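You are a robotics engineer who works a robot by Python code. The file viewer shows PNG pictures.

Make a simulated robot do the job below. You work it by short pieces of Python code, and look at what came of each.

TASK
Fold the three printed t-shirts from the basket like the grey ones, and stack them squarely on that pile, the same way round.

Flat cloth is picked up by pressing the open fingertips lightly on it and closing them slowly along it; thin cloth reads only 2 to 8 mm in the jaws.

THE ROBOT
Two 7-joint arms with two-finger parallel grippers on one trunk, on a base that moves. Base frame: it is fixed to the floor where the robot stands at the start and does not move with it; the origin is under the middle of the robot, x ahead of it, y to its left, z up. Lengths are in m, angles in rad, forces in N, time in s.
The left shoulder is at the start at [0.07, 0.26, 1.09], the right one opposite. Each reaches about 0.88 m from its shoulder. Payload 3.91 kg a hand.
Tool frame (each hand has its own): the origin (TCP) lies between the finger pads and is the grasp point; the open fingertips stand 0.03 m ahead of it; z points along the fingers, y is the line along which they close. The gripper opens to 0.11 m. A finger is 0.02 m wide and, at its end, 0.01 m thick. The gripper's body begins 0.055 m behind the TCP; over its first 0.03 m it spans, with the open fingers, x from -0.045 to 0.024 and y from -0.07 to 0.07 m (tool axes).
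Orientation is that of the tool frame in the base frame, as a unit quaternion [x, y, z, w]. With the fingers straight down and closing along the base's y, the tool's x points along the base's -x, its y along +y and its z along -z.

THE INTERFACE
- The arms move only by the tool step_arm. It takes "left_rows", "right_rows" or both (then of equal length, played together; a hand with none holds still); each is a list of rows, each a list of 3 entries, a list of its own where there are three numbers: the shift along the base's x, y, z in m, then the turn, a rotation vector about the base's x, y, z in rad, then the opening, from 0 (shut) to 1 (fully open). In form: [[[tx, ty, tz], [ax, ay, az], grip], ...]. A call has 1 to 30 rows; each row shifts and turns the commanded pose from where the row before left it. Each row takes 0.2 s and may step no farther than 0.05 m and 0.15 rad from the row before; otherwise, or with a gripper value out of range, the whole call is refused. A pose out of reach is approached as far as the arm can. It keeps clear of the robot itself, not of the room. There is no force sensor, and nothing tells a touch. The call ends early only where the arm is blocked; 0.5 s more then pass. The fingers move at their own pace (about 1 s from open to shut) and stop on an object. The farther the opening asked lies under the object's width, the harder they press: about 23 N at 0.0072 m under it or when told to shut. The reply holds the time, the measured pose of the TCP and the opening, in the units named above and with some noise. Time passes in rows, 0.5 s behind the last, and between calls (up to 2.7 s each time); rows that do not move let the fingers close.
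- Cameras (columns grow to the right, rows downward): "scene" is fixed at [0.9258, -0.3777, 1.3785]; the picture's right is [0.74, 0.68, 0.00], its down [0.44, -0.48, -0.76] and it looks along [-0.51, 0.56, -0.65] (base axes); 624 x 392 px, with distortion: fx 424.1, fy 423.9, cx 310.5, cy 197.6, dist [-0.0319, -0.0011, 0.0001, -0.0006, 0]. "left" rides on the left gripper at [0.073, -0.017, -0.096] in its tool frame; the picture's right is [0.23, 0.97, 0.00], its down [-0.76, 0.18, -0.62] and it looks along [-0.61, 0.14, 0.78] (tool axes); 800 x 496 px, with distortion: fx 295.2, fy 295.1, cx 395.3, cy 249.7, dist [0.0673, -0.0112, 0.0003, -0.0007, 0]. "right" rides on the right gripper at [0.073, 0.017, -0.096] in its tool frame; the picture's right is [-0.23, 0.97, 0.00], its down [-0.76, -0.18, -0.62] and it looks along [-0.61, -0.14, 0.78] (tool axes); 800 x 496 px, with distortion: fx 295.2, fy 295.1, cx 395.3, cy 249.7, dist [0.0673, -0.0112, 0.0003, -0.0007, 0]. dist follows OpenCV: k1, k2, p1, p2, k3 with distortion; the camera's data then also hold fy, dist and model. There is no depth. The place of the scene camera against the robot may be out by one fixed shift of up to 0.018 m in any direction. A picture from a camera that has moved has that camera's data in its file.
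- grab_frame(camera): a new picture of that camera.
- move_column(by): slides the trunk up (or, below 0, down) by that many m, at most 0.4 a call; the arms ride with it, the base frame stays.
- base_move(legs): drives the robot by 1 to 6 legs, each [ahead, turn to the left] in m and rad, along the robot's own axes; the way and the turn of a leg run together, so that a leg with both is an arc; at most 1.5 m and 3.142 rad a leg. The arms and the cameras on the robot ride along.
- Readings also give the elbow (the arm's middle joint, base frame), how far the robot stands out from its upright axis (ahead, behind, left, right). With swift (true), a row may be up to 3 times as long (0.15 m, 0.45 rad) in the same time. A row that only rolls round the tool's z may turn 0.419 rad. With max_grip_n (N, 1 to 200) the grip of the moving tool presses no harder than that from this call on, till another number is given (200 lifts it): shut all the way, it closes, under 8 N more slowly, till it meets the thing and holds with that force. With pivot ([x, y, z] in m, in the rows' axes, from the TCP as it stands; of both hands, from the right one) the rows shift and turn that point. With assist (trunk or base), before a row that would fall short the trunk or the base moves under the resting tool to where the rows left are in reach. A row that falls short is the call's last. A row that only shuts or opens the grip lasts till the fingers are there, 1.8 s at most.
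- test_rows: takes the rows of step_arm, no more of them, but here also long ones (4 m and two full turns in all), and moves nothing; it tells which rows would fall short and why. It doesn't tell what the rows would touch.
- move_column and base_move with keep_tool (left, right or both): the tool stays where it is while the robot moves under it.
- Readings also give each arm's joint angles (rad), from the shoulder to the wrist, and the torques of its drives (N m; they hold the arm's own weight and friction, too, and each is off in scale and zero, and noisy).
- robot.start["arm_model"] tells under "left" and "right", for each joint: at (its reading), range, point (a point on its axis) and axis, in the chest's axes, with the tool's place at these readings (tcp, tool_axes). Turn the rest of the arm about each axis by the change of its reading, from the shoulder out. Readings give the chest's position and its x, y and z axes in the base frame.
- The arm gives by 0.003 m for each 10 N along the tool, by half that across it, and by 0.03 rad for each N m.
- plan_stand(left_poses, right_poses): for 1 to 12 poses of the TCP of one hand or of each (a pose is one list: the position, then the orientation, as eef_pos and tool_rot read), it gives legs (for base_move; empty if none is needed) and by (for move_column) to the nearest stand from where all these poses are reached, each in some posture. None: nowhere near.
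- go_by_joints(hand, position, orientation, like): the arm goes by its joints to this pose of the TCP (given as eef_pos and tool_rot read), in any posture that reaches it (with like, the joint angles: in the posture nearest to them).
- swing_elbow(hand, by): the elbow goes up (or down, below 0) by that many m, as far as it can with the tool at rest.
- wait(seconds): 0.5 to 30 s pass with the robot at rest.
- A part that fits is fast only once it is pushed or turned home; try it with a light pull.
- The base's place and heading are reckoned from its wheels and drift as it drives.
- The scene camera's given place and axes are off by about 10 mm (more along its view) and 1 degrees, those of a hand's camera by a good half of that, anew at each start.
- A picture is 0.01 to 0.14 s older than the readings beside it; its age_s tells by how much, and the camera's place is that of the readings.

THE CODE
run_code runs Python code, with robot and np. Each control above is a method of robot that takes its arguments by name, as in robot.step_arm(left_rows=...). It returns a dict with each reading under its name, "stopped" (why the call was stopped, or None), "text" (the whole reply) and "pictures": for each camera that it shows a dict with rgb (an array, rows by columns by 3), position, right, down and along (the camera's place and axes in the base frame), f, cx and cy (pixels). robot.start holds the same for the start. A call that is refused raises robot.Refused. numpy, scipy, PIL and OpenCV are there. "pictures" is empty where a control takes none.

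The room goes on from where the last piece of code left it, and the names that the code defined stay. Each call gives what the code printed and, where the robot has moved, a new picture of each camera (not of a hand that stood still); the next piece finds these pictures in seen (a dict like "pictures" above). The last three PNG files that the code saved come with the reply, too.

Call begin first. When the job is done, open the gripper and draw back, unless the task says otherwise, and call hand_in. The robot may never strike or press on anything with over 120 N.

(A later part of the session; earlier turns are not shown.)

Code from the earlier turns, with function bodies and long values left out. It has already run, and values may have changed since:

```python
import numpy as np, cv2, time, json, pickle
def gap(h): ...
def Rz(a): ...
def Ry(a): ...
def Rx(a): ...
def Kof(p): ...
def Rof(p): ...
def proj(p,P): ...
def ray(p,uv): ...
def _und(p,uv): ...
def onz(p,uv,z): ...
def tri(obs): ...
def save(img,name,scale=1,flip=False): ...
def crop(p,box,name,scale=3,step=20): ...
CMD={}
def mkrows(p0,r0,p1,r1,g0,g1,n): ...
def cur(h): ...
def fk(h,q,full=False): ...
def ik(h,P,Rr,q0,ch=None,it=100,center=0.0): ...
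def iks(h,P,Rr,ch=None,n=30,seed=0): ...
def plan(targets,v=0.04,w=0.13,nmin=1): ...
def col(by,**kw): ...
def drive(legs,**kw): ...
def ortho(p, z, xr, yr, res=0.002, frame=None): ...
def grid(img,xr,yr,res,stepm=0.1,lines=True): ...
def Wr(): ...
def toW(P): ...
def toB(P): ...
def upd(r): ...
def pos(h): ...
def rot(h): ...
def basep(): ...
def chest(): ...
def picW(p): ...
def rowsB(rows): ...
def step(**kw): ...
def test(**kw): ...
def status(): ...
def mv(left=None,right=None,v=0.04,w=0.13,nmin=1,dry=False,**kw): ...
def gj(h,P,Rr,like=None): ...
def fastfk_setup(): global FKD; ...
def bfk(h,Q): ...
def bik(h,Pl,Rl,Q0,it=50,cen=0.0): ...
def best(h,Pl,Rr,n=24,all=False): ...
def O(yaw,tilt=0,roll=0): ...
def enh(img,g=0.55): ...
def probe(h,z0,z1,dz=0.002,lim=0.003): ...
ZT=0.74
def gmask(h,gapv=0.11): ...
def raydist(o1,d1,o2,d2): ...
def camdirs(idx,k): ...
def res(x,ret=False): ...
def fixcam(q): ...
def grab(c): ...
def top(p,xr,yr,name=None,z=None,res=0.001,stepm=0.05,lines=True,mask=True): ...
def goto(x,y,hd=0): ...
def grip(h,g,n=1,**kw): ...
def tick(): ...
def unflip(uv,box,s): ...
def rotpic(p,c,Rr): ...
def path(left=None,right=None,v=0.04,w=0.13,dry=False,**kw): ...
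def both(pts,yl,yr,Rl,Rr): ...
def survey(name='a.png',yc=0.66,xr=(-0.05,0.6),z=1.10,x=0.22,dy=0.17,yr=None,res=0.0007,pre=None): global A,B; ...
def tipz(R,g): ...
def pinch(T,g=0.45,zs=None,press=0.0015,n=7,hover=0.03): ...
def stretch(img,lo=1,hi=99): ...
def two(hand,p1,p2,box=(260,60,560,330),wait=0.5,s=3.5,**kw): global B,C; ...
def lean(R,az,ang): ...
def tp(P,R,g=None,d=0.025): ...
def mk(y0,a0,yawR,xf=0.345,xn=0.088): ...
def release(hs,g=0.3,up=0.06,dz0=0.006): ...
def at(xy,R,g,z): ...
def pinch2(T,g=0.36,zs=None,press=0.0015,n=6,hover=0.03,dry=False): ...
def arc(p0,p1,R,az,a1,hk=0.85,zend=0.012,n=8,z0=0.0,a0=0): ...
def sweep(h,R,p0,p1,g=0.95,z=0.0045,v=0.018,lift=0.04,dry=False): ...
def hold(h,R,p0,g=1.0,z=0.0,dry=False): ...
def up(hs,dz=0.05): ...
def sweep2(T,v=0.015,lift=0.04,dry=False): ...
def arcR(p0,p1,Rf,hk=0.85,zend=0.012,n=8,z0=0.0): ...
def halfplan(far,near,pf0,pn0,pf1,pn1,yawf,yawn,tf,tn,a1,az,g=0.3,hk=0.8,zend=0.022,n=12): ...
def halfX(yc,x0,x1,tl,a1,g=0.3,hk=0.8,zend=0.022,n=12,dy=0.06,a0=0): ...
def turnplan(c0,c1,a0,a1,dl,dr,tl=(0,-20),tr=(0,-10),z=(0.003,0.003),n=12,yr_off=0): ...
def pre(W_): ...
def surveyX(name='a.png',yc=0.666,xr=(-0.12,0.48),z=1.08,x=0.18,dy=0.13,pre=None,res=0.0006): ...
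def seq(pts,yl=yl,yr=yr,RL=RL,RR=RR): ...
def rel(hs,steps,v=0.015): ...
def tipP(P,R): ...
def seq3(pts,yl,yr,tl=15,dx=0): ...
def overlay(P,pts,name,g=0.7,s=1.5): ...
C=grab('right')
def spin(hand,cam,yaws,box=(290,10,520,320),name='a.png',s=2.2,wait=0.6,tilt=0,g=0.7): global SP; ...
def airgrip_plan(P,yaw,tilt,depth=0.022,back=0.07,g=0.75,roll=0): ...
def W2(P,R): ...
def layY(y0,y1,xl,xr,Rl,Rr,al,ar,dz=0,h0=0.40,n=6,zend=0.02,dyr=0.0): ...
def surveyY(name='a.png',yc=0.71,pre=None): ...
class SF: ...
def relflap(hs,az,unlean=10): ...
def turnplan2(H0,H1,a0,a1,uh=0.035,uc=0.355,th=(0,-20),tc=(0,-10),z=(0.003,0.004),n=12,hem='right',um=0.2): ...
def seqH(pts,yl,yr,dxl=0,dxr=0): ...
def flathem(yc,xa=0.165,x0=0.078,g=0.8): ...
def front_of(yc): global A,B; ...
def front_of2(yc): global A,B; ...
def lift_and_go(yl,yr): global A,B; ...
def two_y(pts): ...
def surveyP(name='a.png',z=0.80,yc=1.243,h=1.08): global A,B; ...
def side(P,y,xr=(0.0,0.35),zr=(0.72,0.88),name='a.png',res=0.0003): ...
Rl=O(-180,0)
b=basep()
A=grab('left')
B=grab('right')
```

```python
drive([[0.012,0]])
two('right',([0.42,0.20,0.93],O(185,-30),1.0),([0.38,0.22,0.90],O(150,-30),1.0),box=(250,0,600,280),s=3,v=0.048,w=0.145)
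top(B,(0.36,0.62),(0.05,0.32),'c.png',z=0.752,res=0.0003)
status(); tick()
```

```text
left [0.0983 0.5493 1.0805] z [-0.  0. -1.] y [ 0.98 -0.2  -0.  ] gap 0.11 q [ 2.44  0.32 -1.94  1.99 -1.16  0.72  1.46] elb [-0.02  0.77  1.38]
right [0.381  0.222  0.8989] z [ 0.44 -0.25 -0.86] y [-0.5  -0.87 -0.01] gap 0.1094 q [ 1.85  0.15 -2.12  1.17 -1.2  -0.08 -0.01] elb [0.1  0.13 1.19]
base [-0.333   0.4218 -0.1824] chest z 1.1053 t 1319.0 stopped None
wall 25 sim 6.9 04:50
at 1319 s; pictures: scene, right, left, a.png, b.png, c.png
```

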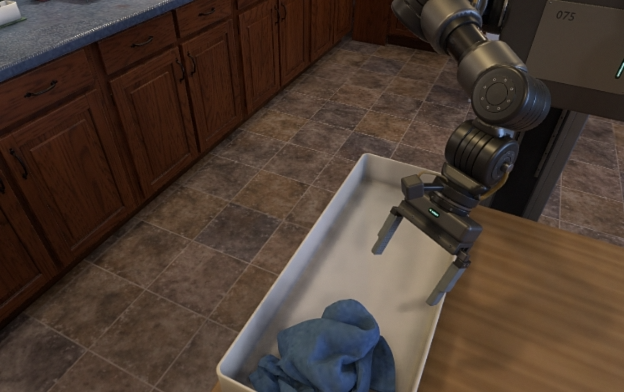

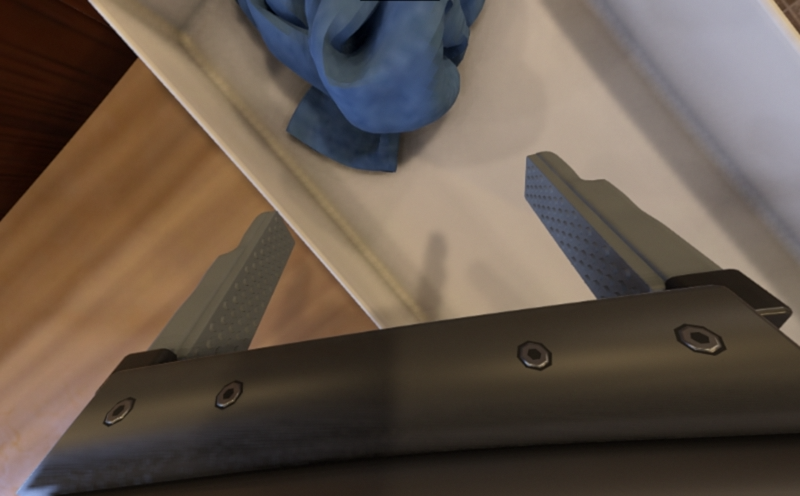

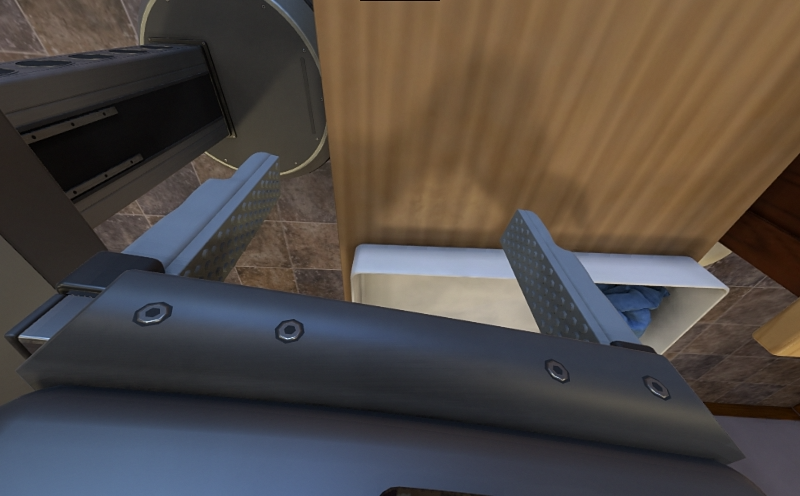

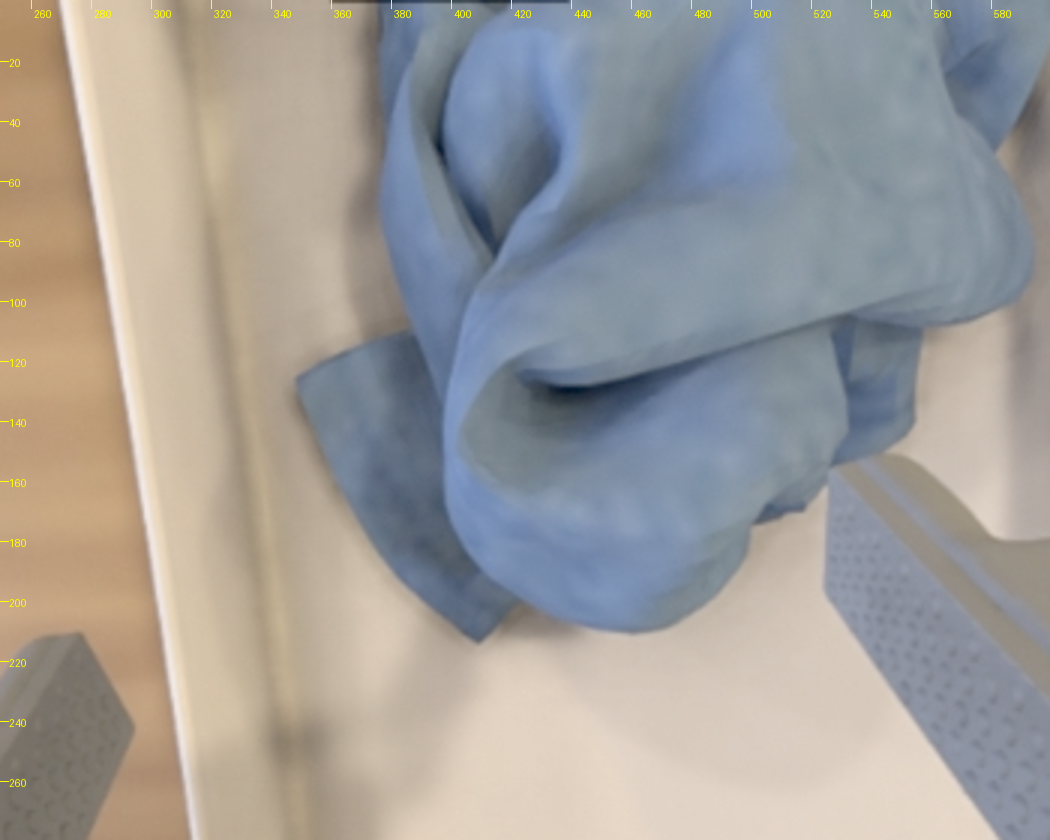

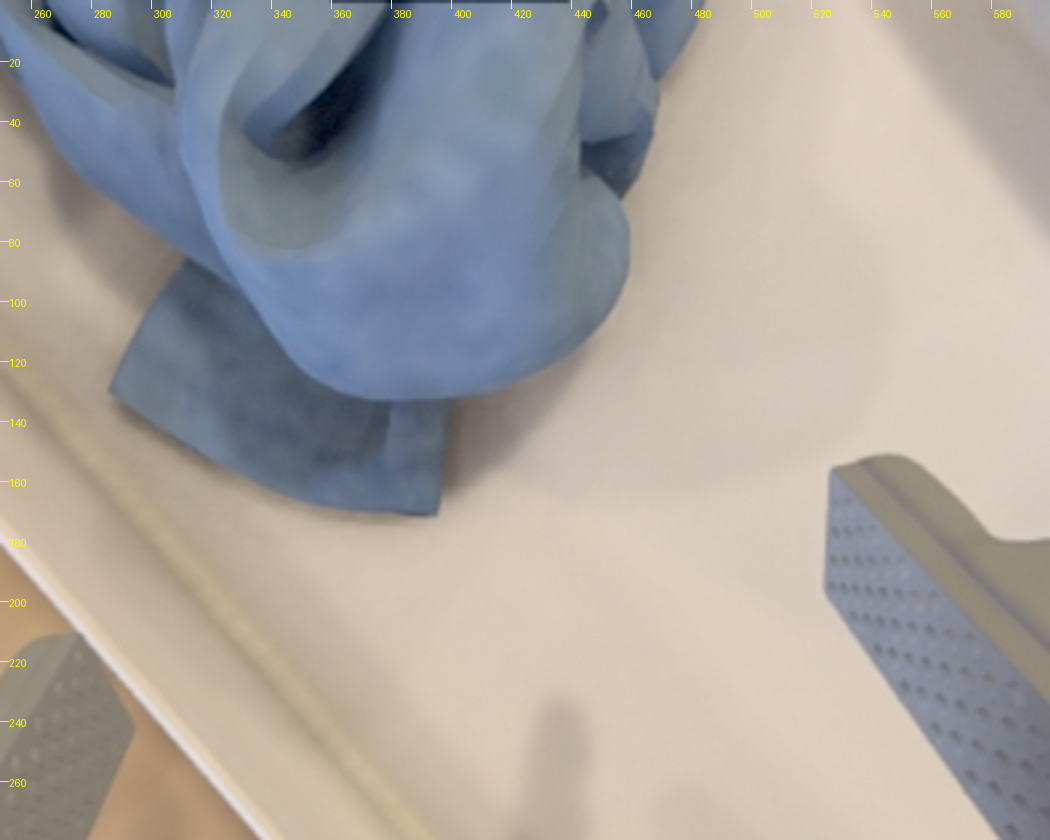

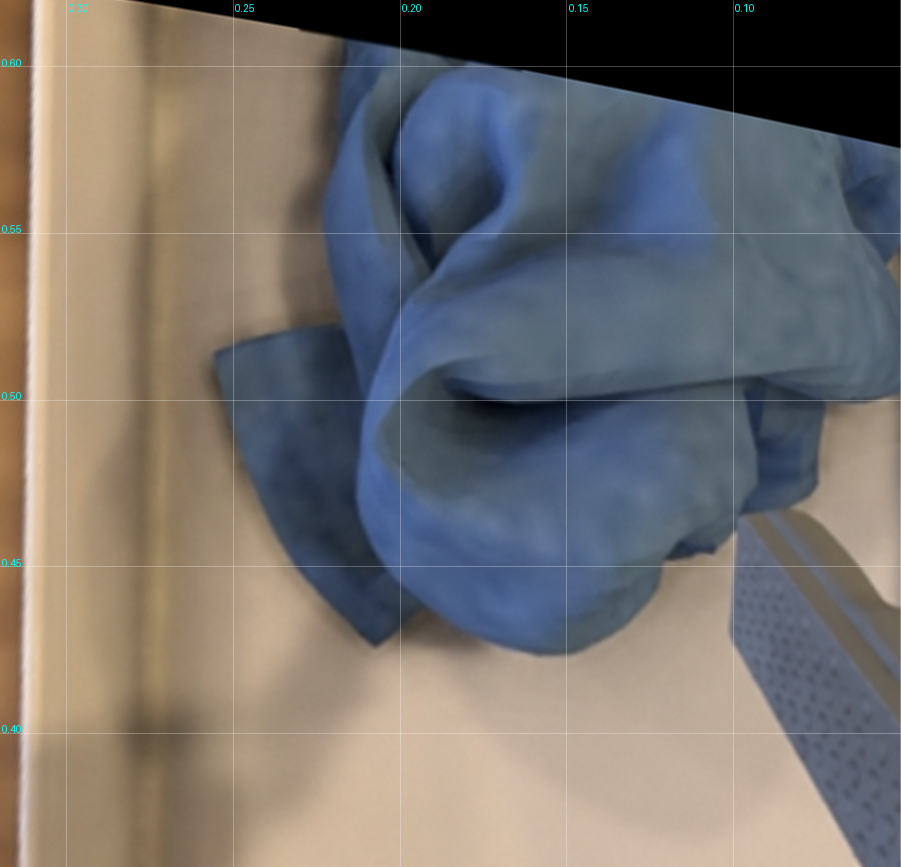

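```python
print(tri([(B,(409,213)),(C,(395,171))]), tri([(B,(348,126)),(C,(286,130))]))
Rb=O(185,-38); zf=0.7445
pb=at((0.456,0.211),Rb,0.3,zf); zb=Rb.as_matrix()[:,2]
Wp=[(pb+[-0.05,0,0.07],Rb,0.3),(pb+[-0.03,0,0.018],Rb,0.3),(pb+[0,0,0.012],Rb,0.3),(pb,Rb,0.3)]
path(right=Wp+[(pb+[-0.06,0,0.03],Rb),(pb+[-0.12,0,0.15],Rb)],dry=True)
```

```text
(array([0.4266, 0.2074, 0.7432]), [0.0007, 0.0007]) (array([0.5135, 0.2547, 0.753 ]), [0.0009, 0.0009])
15 rows; every row is in reach
at 1319 s; pictures: scene
```

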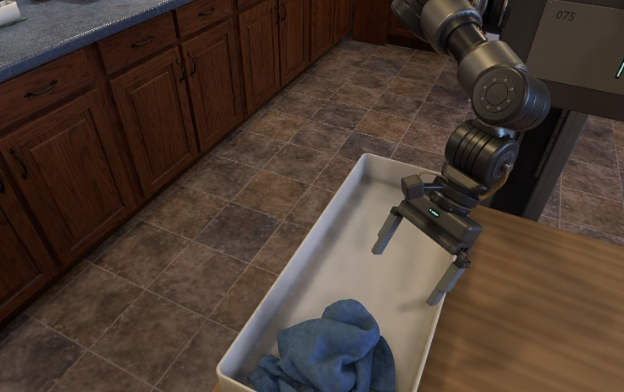

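```python
Rb=O(190,-38); zf=0.7435
pb=at((0.456,0.211),Rb,0.3,zf)
Wp=[(pb+[-0.05,-0.008,0.07],Rb,0.3),(pb+[-0.03,-0.005,0.018],Rb,0.3),(pb+[0,0,0.012],Rb,0.3),(pb,Rb,0.3)]
if path(right=Wp,v=[0.04,0.02,0.012,0.005]):
    print(pos('right')-pb)
    B=grab('right'); save(enh(B['rgb'],0.7)[40:330,250:560],'a.png',2.5)
    grip('right',0.0,n=6)
    path(right=[(pb+[-0.02,0,0.012],Rb),(pb+[-0.07,-0.01,0.03],Rb)],v=0.015)
status(); tick()
```

```text
[0.0026 0.0009 0.0032]
gap [0.0055]
left [0.0983 0.55   1.0806] z [-0.  0. -1.] y [ 0.98 -0.2  -0.  ] gap 0.11 q [ 2.43  0.32 -1.94  2.   -1.16  0.7   1.47] elb [-0.01  0.77  1.38]
right [0.3701 0.1974 0.801 ] z [ 0.61  0.11 -0.79] y [ 0.18 -0.98 -0.  ] gap 0.0039 q [ 1.66  0.49 -2.12  1.48 -0.61 -0.36 -0.81] elb [0.08 0.01 1.13]
base [-0.333   0.4218 -0.1824] chest z 1.1095 t 1332.0 stopped None
wall 129 sim 13.0 04:52
at 1332 s; pictures: scene, right, a.png
```

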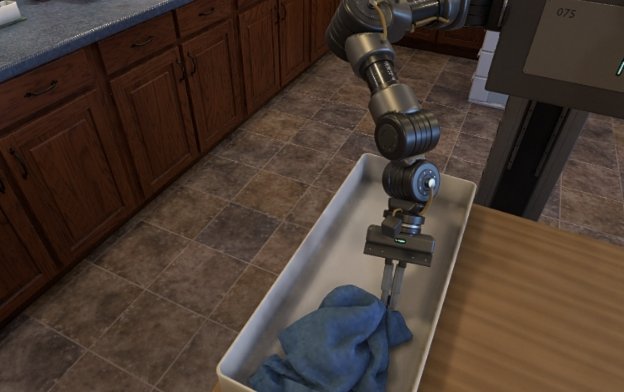

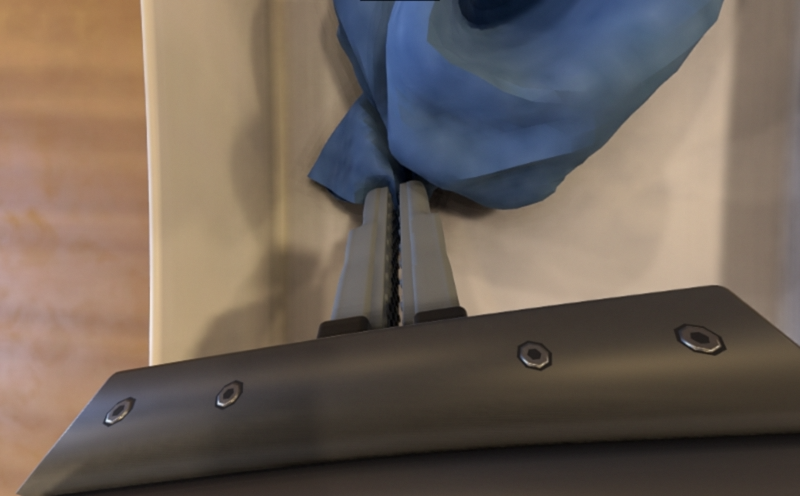

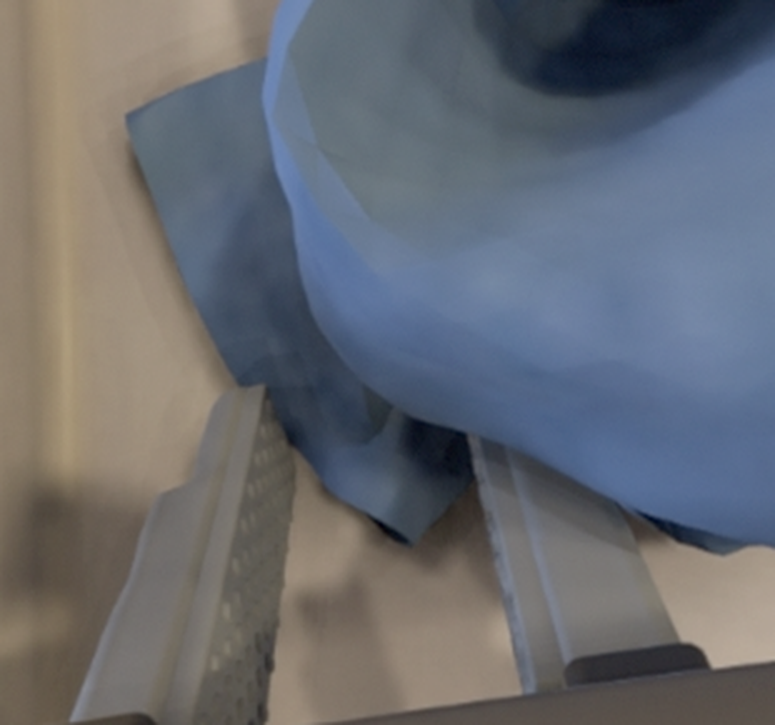

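```python
Wp=[W2((0.33,0.17,0.88),O(185,-25)),W2((0.30,0.17,1.08),O(180,-10))]
if path(right=Wp,dry=True): path(right=Wp,v=0.025)
print(gap('right'))
col(0.28); CMD.clear()
path(right=[W2((0.22,0.18,1.42),O(180,0)),W2((0.17,0.40,1.42),O(180,0))],left=[([0.12,0.72,1.36],O(-100,20),1.0),([0.17,0.86,1.33],O(-100,48),1.0)],v=0.03)
spin('right','left',[180,100,260,180][:3])
status(); tick()
```

```text
9 rows; every row is in reach
0.0035
left [0.1718 0.8614 1.3301] z [-0.13 -0.73 -0.67] y [ 0.98 -0.17  0.  ] gap 0.11 q [ 2.31  0.86 -2.56  1.24 -1.26  1.39  0.12] elb [-0.06  0.96  1.55]
right [0.171  0.4004 1.4519] z [ 0. -0. -1.] y [ 0.98 -0.17  0.  ] gap 0.0031 q [ 2.62 -0.14 -2.34  1.38 -0.83  1.18 -1.41] elb [-0.06  0.23  1.7 ]
base [-0.333   0.4218 -0.1824] chest z 1.3912 t 1352.8 stopped None
wall 145 sim 20.8 04:55
at 1353 s; pictures: scene, right, left, a.png
```

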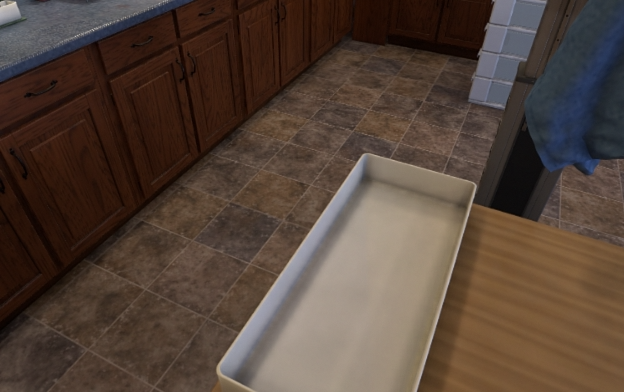

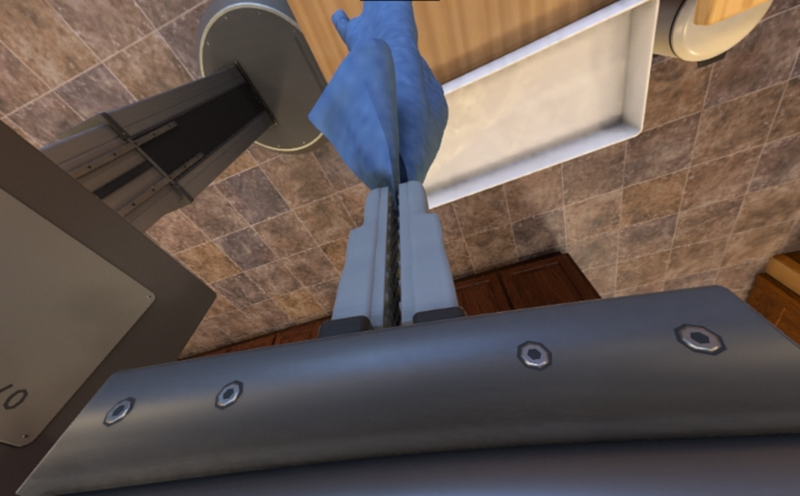

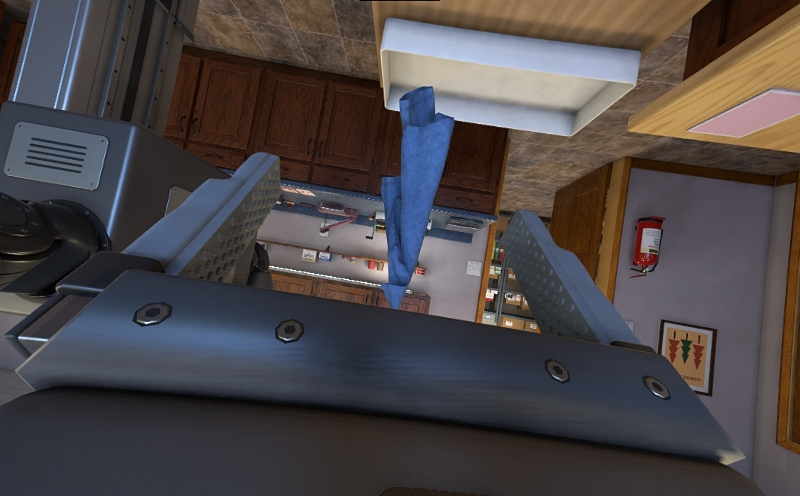

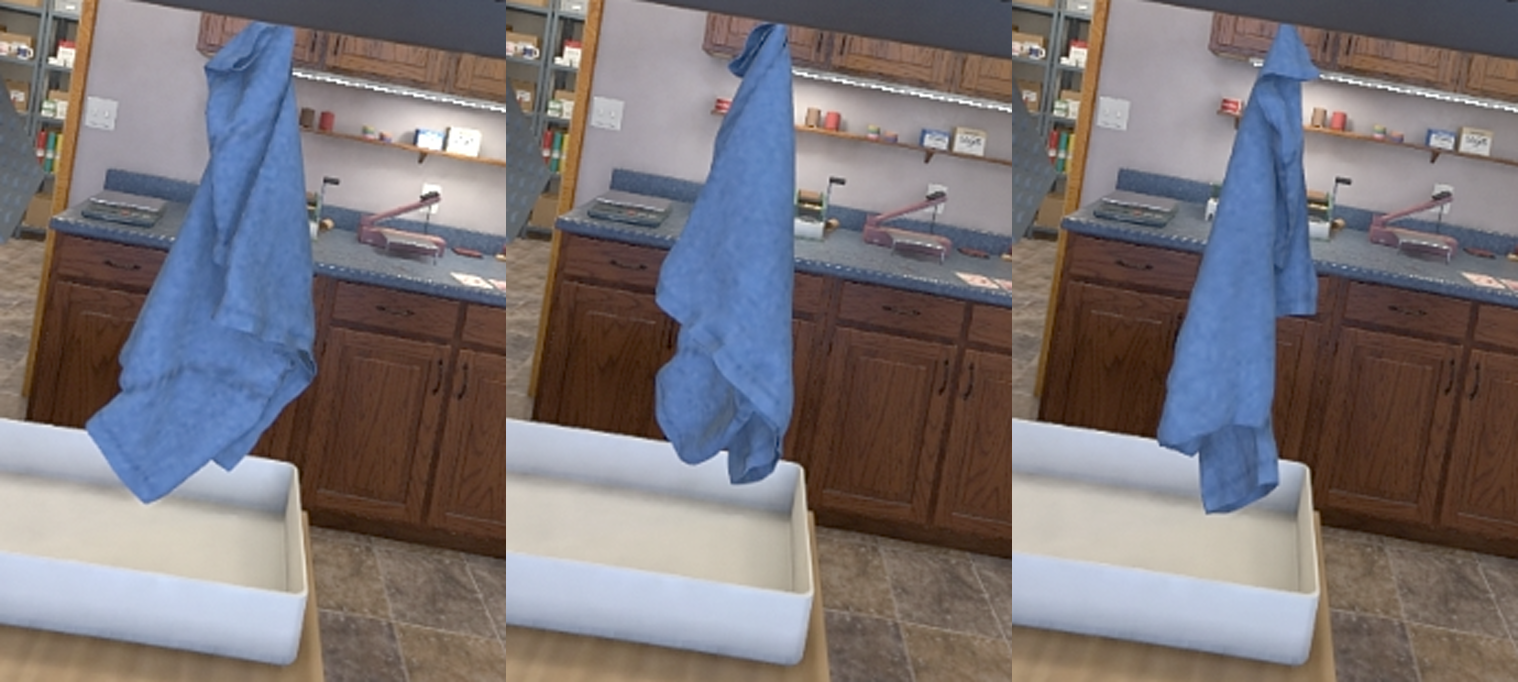

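```python
two('left',([0.25,0.70,1.10],O(-115,55),1.0),([0.06,0.70,1.10],O(-72,55),1.0),box=(270,30,550,320),s=3.2,wait=0.5,v=0.048)
status(); tick()
```

```text
left [0.059  0.7017 1.0997] z [ 0.25 -0.78 -0.58] y [0.95 0.31 0.01] gap 0.11 q [ 1.15  1.4  -1.65  2.22 -0.39  0.17  0.99] elb [-0.18  1.05  1.35]
right [0.1706 0.4007 1.4514] z [ 0. -0. -1.] y [ 0.98 -0.17  0.  ] gap 0.0031 q [ 2.63 -0.14 -2.34  1.38 -0.83  1.18 -1.42] elb [-0.06  0.24  1.7 ]
base [-0.333   0.4218 -0.1824] chest z 1.3879 t 1359.3 stopped None
wall 61 sim 6.5 04:56
at 1359 s; pictures: scene, left, a.png, b.png
```

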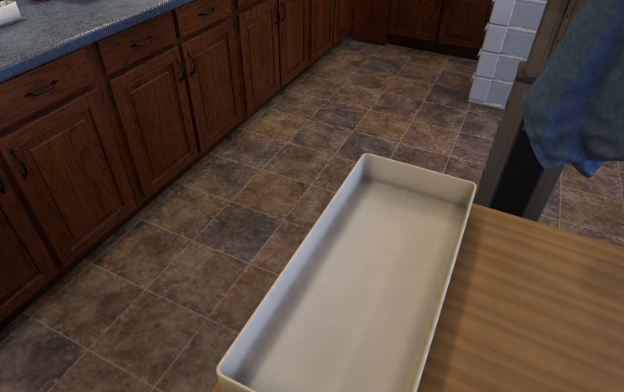

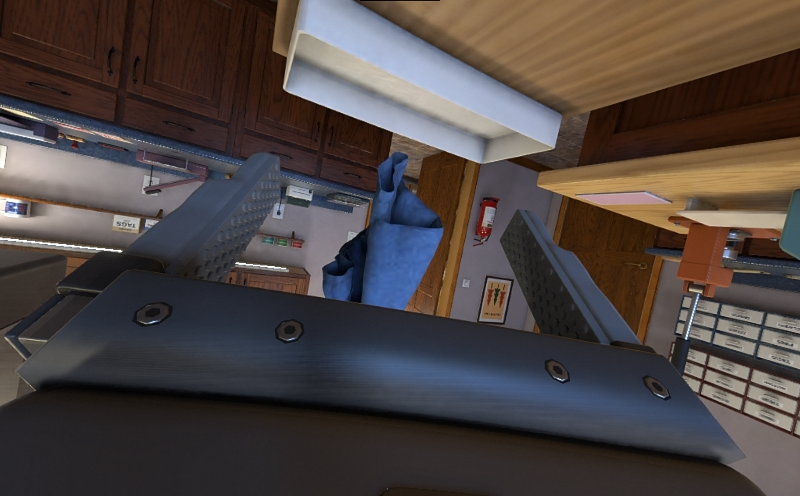

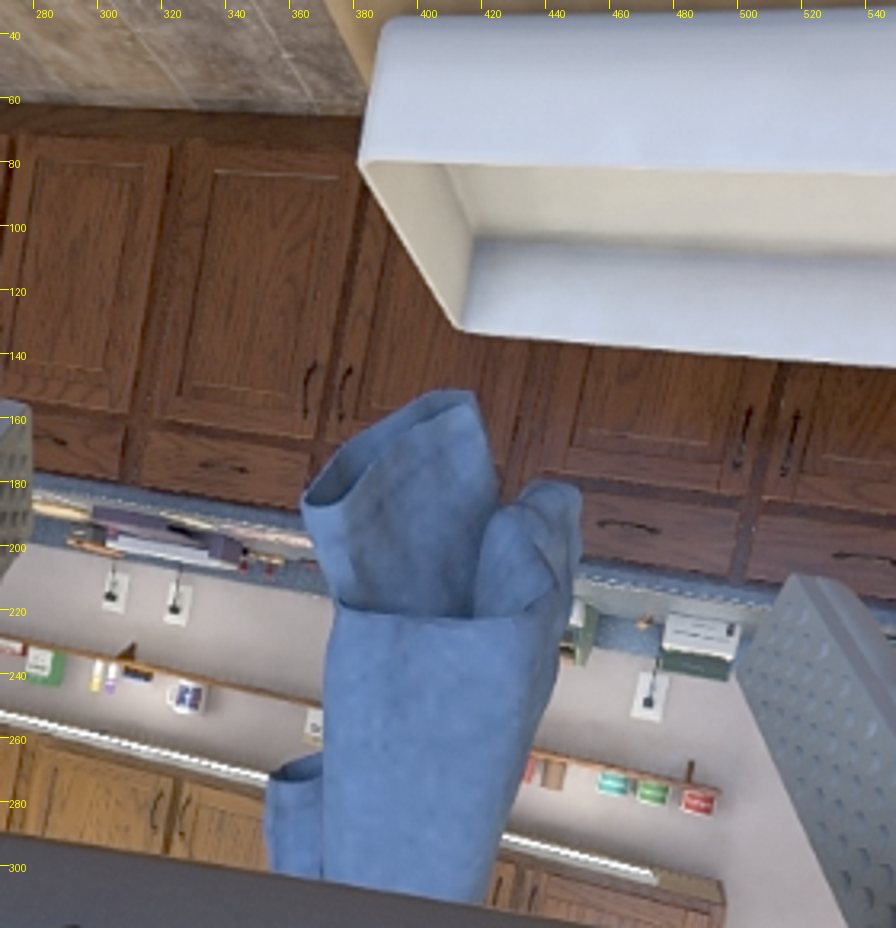

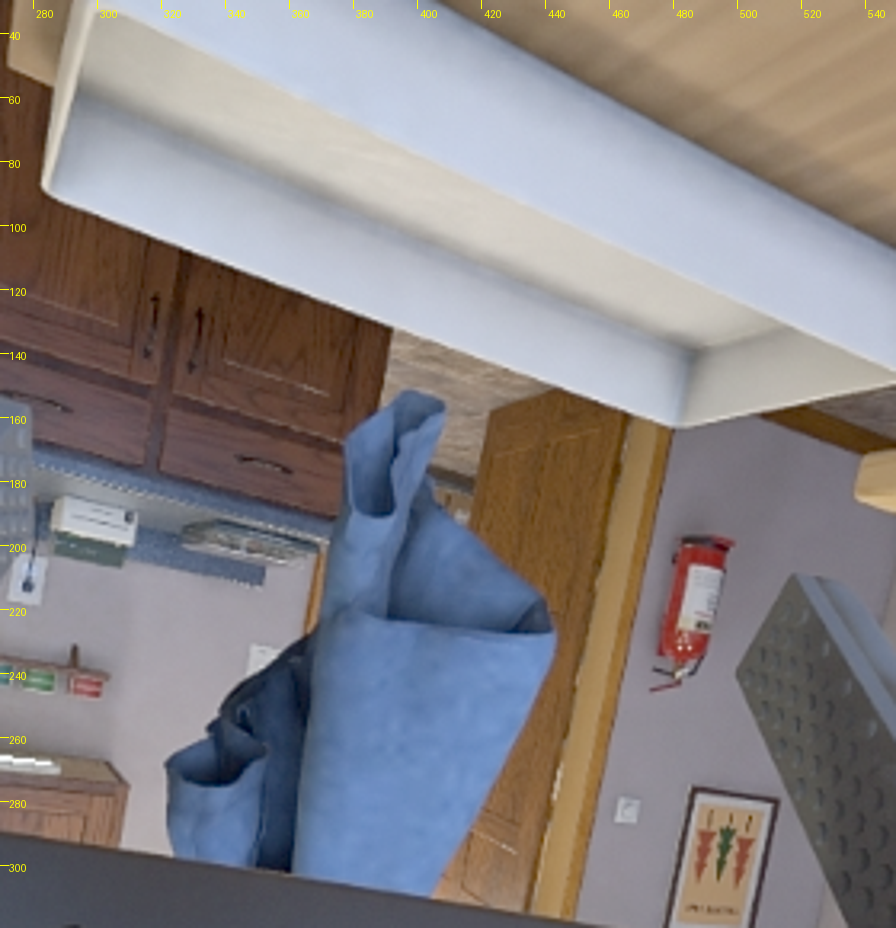

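```python
p_low=tri([(B,(411,152)),(C,(400,152))]); p_near=tri([(B,(365,187)),(C,(386,191))]); p_pit=tri([(B,(376,218)),(C,(385,222))]); p_hem=tri([(B,(442,181)),(C,(403,179))])
print(p_low,p_near,p_pit,p_hem,sep='\n')
```

```text
(array([0.1634, 0.44  , 0.9899]), [0.0009, 0.0009])
(array([0.1328, 0.493 , 1.0514]), [0.0005, 0.0005])
(array([0.1461, 0.4743, 1.0848]), [0.0001, 0.0001])
(array([0.2002, 0.3841, 1.0109]), [0.0004, 0.0004])
at 1359 s; pictures: none, as the robot has not moved
```

```python
Wp=airgrip_plan((0.166,0.435,1.012),-64,80,depth=0.004,back=0.11,g=0.55)
if path(left=Wp,dry=True):
    path(left=Wp[:1],v=0.04)
    A=grab('left'); save(enh(A['rgb'],0.7),'a.png',1.2,True)
    path(left=Wp[1:],v=0.02)
status(); tick()
```

```text
8 rows; every row is in reach
left [0.1546 0.4589 1.017 ] z [ 0.44 -0.88 -0.18] y [ 0.9   0.44 -0.  ] gap 0.0602 q [ 0.78  0.66 -1.63  1.79  0.25 -0.    0.85] elb [-0.04  0.89  1.16]
right [0.1703 0.4005 1.4516] z [ 0. -0. -1.] y [ 0.98 -0.17  0.  ] gap 0.0031 q [ 2.62 -0.14 -2.34  1.38 -0.83  1.18 -1.41] elb [-0.06  0.23  1.7 ]
base [-0.333   0.4218 -0.1824] chest z 1.3899 t 1364.4 stopped None
wall 70 sim 5.1 04:57
at 1364 s; pictures: scene, left, a.png
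```

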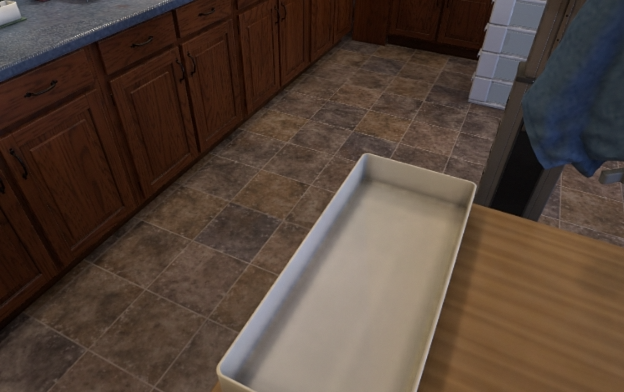

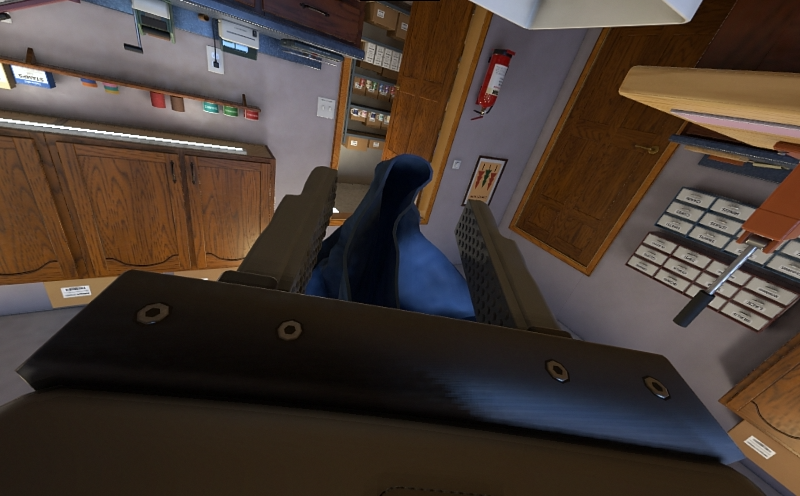

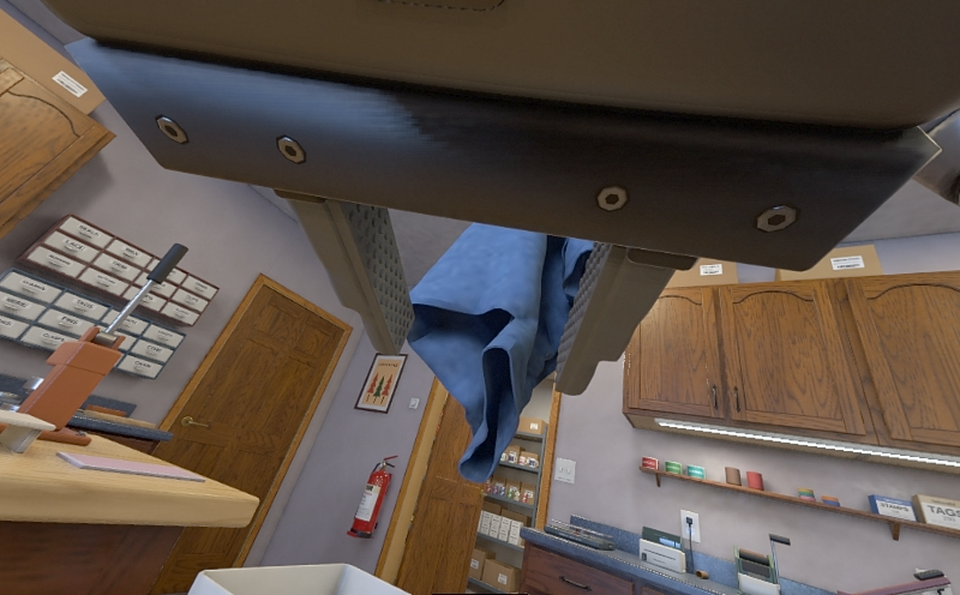

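```python
grip('left',0.0,n=5)
Lw=[W2((0.17,0.52,1.10),O(-75,62)),W2((0.17,0.58,1.20),O(-85,40)),W2((0.15,0.56,1.27),O(-90,25))]
Rw=[W2((0.17,0.36,1.41),O(245,0)),W2((0.17,0.27,1.36),O(225,0)),W2((0.15,0.19,1.27),O(205,0))]
if gap('left')>0.0015 and path(left=Lw,right=Rw,dry=True): path(left=Lw,right=Rw,v=0.025,w=0.1)
upd(robot.wait(seconds=0.5)); S_=grab('scene'); crop(enh(S_['rgb'],0.7),(380,0,624,260),'a.png',3)
status(); tick()
```

```text
gap [0.0035]
12 rows; every row is in reach
left [0.1497 0.573  1.296 ] z [ 0.   -0.42 -0.91] y [ 1. -0.  0.] gap 0.0035 q [ 1.97  0.68 -1.64  1.98 -1.16  0.44  1.47] elb [0.03 0.89 1.51]
right [0.1491 0.189  1.3033] z [ 0. -0. -1.] y [ 0.42 -0.91  0.  ] gap 0.0031 q [ 2.37  0.48 -2.2   1.96 -1.11  0.56 -0.63] elb [-0.01  0.01  1.63]
base [-0.333   0.4218 -0.1824] chest z 1.3918 t 1376.7 stopped None
wall 101 sim 12.3 04:59
at 1377 s; pictures: scene, right, left, a.png
```

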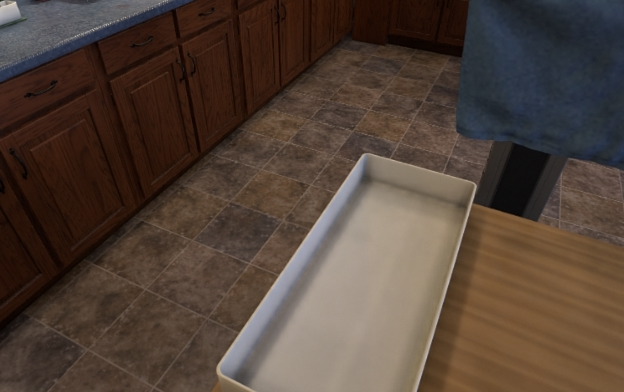

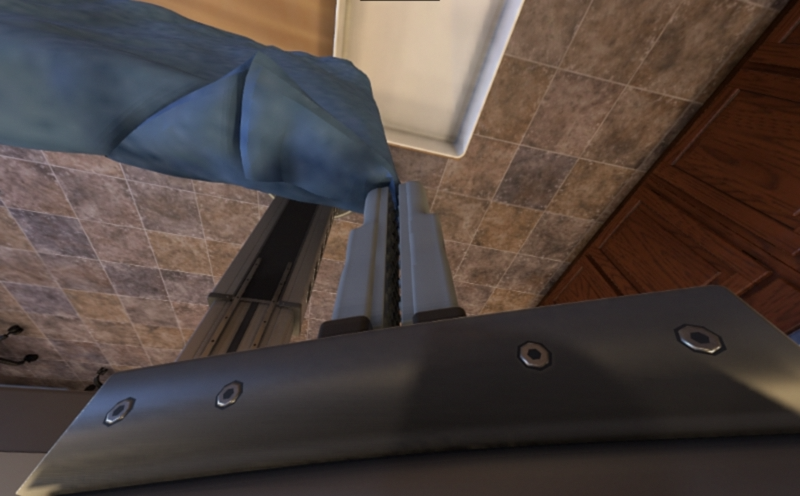

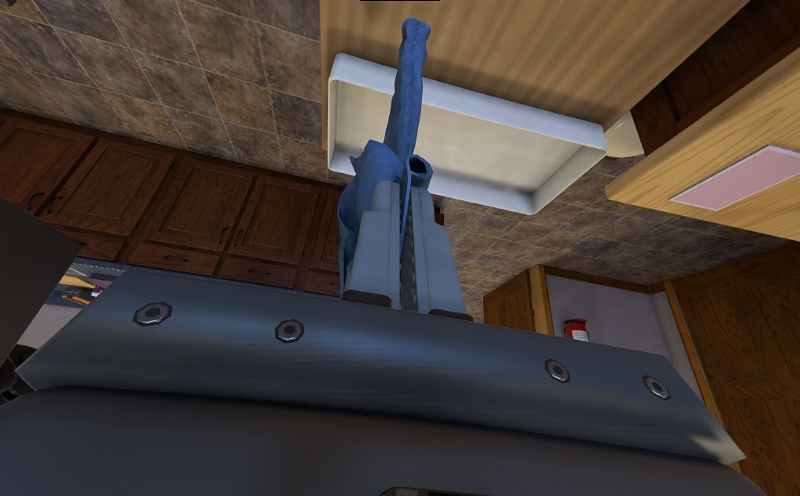

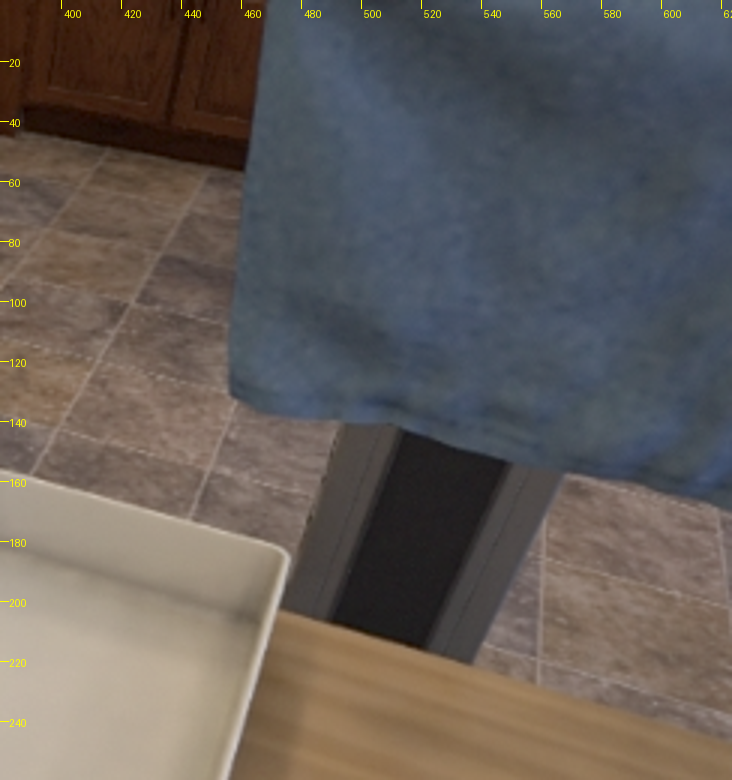

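```python
Lw=[W2((0.15,0.56,1.27),O(-45,15))]; Rw=[W2((0.15,0.19,1.27),O(205,0))]
if path(left=Lw,dry=True): path(left=Lw,w=0.1)
upd(robot.wait(seconds=0.5)); A=grab('left'); save(enh(A['rgb'],0.6)[0:320,60:480],'a.png',2.6,True)
status(); tick()
```

```text
7 rows; every row is in reach
left [0.1433 0.5678 1.2989] z [ 0.18 -0.18 -0.97] y [0.71 0.71 0.  ] gap 0.0037 q [ 2.13  0.53 -1.75  2.1  -1.23  0.27  2.43] elb [0.03 0.85 1.57]
right [0.1504 0.188  1.3026] z [ 0. -0. -1.] y [ 0.42 -0.91  0.  ] gap 0.0031 q [ 2.38  0.48 -2.21  1.96 -1.11  0.56 -0.63] elb [-0.01  0.01  1.63]
base [-0.333   0.4218 -0.1824] chest z 1.3918 t 1380.4 stopped None
wall 48 sim 3.7 04:59
at 1380 s; pictures: scene, left, a.png
```

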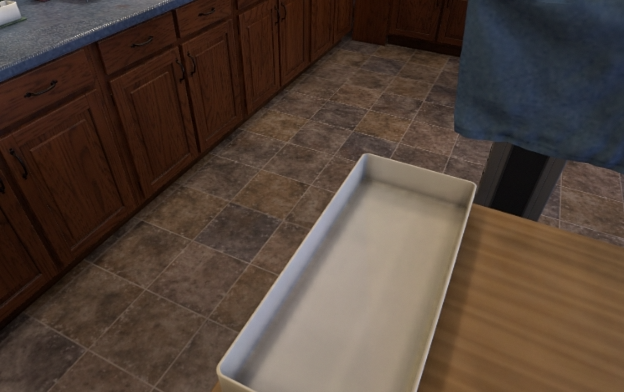

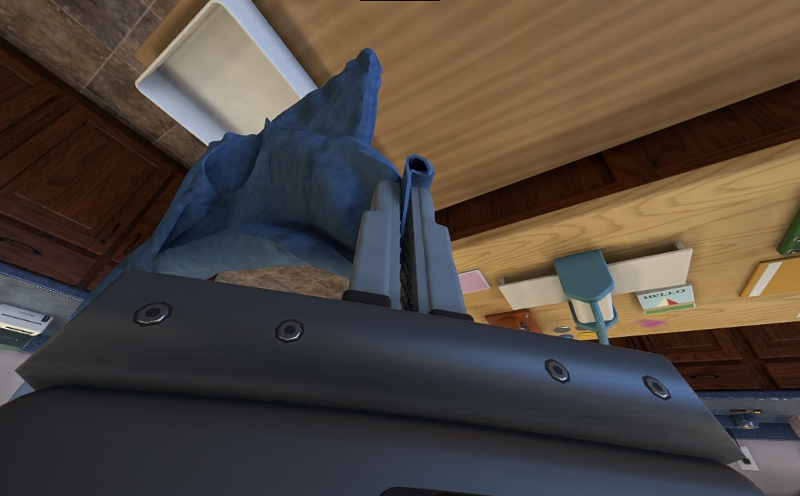

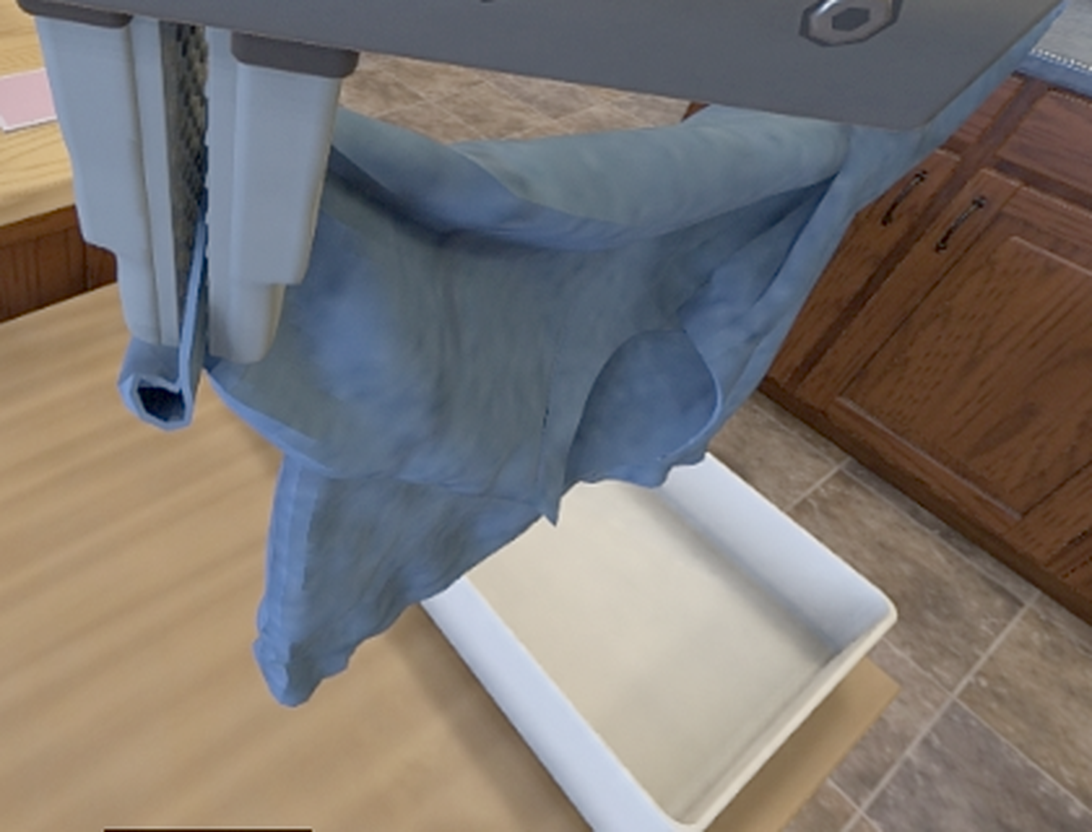

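```python
b=basep(); dz=chest()[0][2]-1.11
mid=dict(left=[W2((0.17,b[1]+0.25,1.30),O(-90,15)),W2((0.33,b[1]+0.28,1.33),O(-130,0))],right=[W2((0.15,b[1]-0.12,1.30),O(205,0)),W2((0.08,b[1]+0.02,1.33),O(160,0))])
for y0,y1,al,ar,xr,tl in [(0.27,-0.08,(-10,-10),(-45,-20),0.045,-25),(0.24,-0.11,(-10,0),(-40,-20),0.045,-25),(0.20,-0.15,(-10,10),(-35,-20),0.045,-28),(0.20,-0.15,(-10,10),(-35,-20),0.03,-28)]:
    Lw,Rw=layY(b[1]+y0,b[1]+y1,xr+0.365,xr,O(-170,tl),O(110,0),al,ar,dz=dz,h0=0.34)
    print(y0,y1,al,ar,end=' '); path(left=mid['left']+Lw,right=mid['right']+Rw,dry=True)
```

```text
0.27 -0.08 (-10, -10) (-45, -20) 35 rows; left hand would fall short: row 7, 8, 16, 17, 18 (row 7: joint 3, 5 at its end (1 is at the shoulder); short by 0.008 m and 0.035 rad; no clear posture reaches the last pose from here; it does with the base 0.2 m ahead and 0.0 to the left; it does with the tool turned by [-0.454, 0.14, -0.227] rad about the base axes; with assist the robot looks for a place from which the rows are in reach)
0.24 -0.11 (-10, 0) (-40, -20) 35 rows; left hand would fall short: row 7, 8, 16, 17, 18 (row 7: joint 3, 5 at its end (1 is at the shoulder); short by 0.008 m and 0.035 rad; no clear posture reaches the last pose from here; it does with the base 0.1 m ahead and 0.0 to the left; with assist the robot looks for a place from which the rows are in reach)
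0.2 -0.15 (-10, 10) (-35, -20) 35 rows; left hand would fall short: row 7, 16, 17, 18 (row 7: joint 3, 5 at its end (1 is at the shoulder); short by 0.008 m and 0.035 rad; no clear posture reaches the last pose from here; it does with the base 0.1 m ahead and 0.0 to the left; with assist the robot looks for a place from which the rows are in reach)
0.2 -0.15 (-10, 10) (-35, -20) 35 rows; left hand would fall short: row 7, 17, 18 (row 7: joint 3, 5 at its end (1 is at the shoulder); short by 0.008 m and 0.035 rad; no clear posture reaches the last pose from here; it does with the base 0.1 m ahead and 0.0 to the left; it does with the tool turned by [-0.506, 0.122, -0.105] rad about the base axes; with assist the robot looks for a place from which the rows are in reach)
at 1380 s; pictures: scene
```

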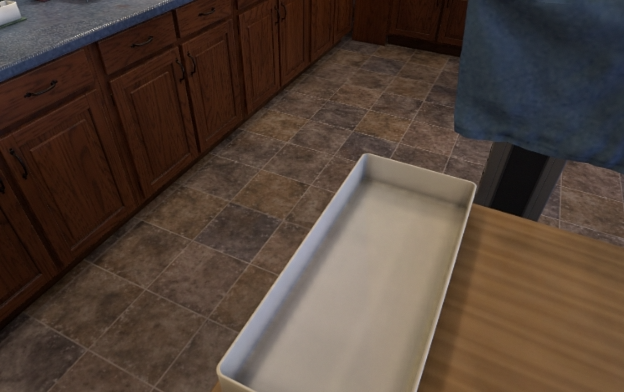

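```python
mid=dict(left=[W2((0.17,b[1]+0.25,1.30),O(-90,15)),W2((0.33,b[1]+0.28,1.33),lean(O(-130,0),0,20))],right=[W2((0.15,b[1]-0.12,1.30),O(205,0)),W2((0.08,b[1]+0.02,1.33),O(160,0))])
for y0,y1,al,ar,xr,tl in [(0.27,-0.08,(0,30),(-45,-20),0.045,-30),(0.27,-0.08,(0,25),(-45,-20),0.035,-35),(0.30,-0.05,(0,25),(-50,-25),0.04,-35)]:
    Lw,Rw=layY(b[1]+y0,b[1]+y1,xr+0.365,xr,O(-170,tl),O(110,0),al,ar,dz=dz,h0=0.34)
    print(y0,y1,al,ar,end=' '); path(left=mid['left']+Lw,right=mid['right']+Rw,dry=True)
```

```text
0.27 -0.08 (0, 30) (-45, -20) 35 rows; every row is in reach
0.27 -0.08 (0, 25) (-45, -20) 35 rows; every row is in reach
0.3 -0.05 (0, 25) (-50, -25) 36 rows; every row is in reach
at 1380 s; pictures: scene
```

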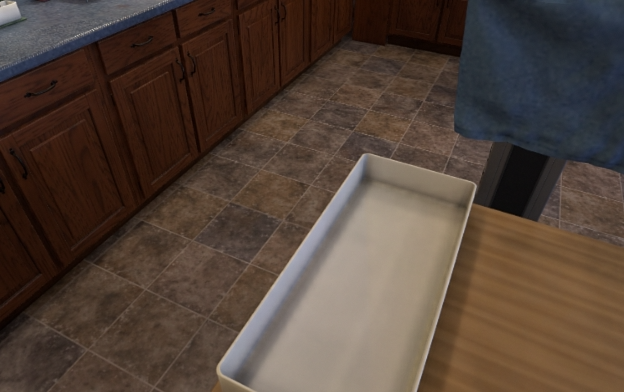

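```python
path(left=[W2((0.15,0.60,1.30),O(-85,15))],right=[W2((0.15,0.232,1.30),O(205,0))],v=0.025,w=0.1)
b=basep(); drive([[0,np.radians(90-b[2])],[0.68-b[1],0],[0,np.radians(-90)]]); b=basep(); print(b,gap('left'),gap('right'))
dz=chest()[0][2]-1.11
mid=dict(left=[W2((0.17,b[1]+0.25,1.30),O(-90,15)),W2((0.33,b[1]+0.28,1.33),lean(O(-130,0),0,20))],right=[W2((0.15,b[1]-0.115,1.30),O(205,0)),W2((0.08,b[1]+0.02,1.33),O(160,0))])
largs=(b[1]+0.27,b[1]-0.08,0.395,0.032,O(-170,-30),O(110,0),(0,30),(-45,-20))
Lw,Rw=layY(*largs,dz=dz,h0=0.36)
ok=path(left=mid['left']+Lw,right=mid['right']+Rw,dry=True)
if ok: path(left=mid['left']+Lw[:1],right=mid['right']+Rw[:1],v=0.025,w=0.1)
status(); tick()
```

```text
[-0.3372  0.6768  1.3073] 0.0024 0.0031
33 rows; every row is in reach
left [0.3803 0.9452 1.4047] z [ 0.49  0.09 -0.87] y [ 0.17 -0.99  0.  ] gap 0.0024 q [ 2.25  0.25 -2.24  1.1  -1.12  0.36 -0.55] elb [0.03 1.02 1.61]
right [0.0304 0.9268 1.4017] z [ 0.    0.7  -0.71] y [-0.94 -0.24 -0.24] gap 0.0031 q [ 2.02 -0.14 -1.37  1.66 -0.91  0.13  1.74] elb [0.07 0.51 1.55]
base [-0.3372  0.6768  1.3073] chest z 1.3903 t 1398.5 stopped None
wall 155 sim 18.1 05:02
at 1399 s; pictures: scene, right, left
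```

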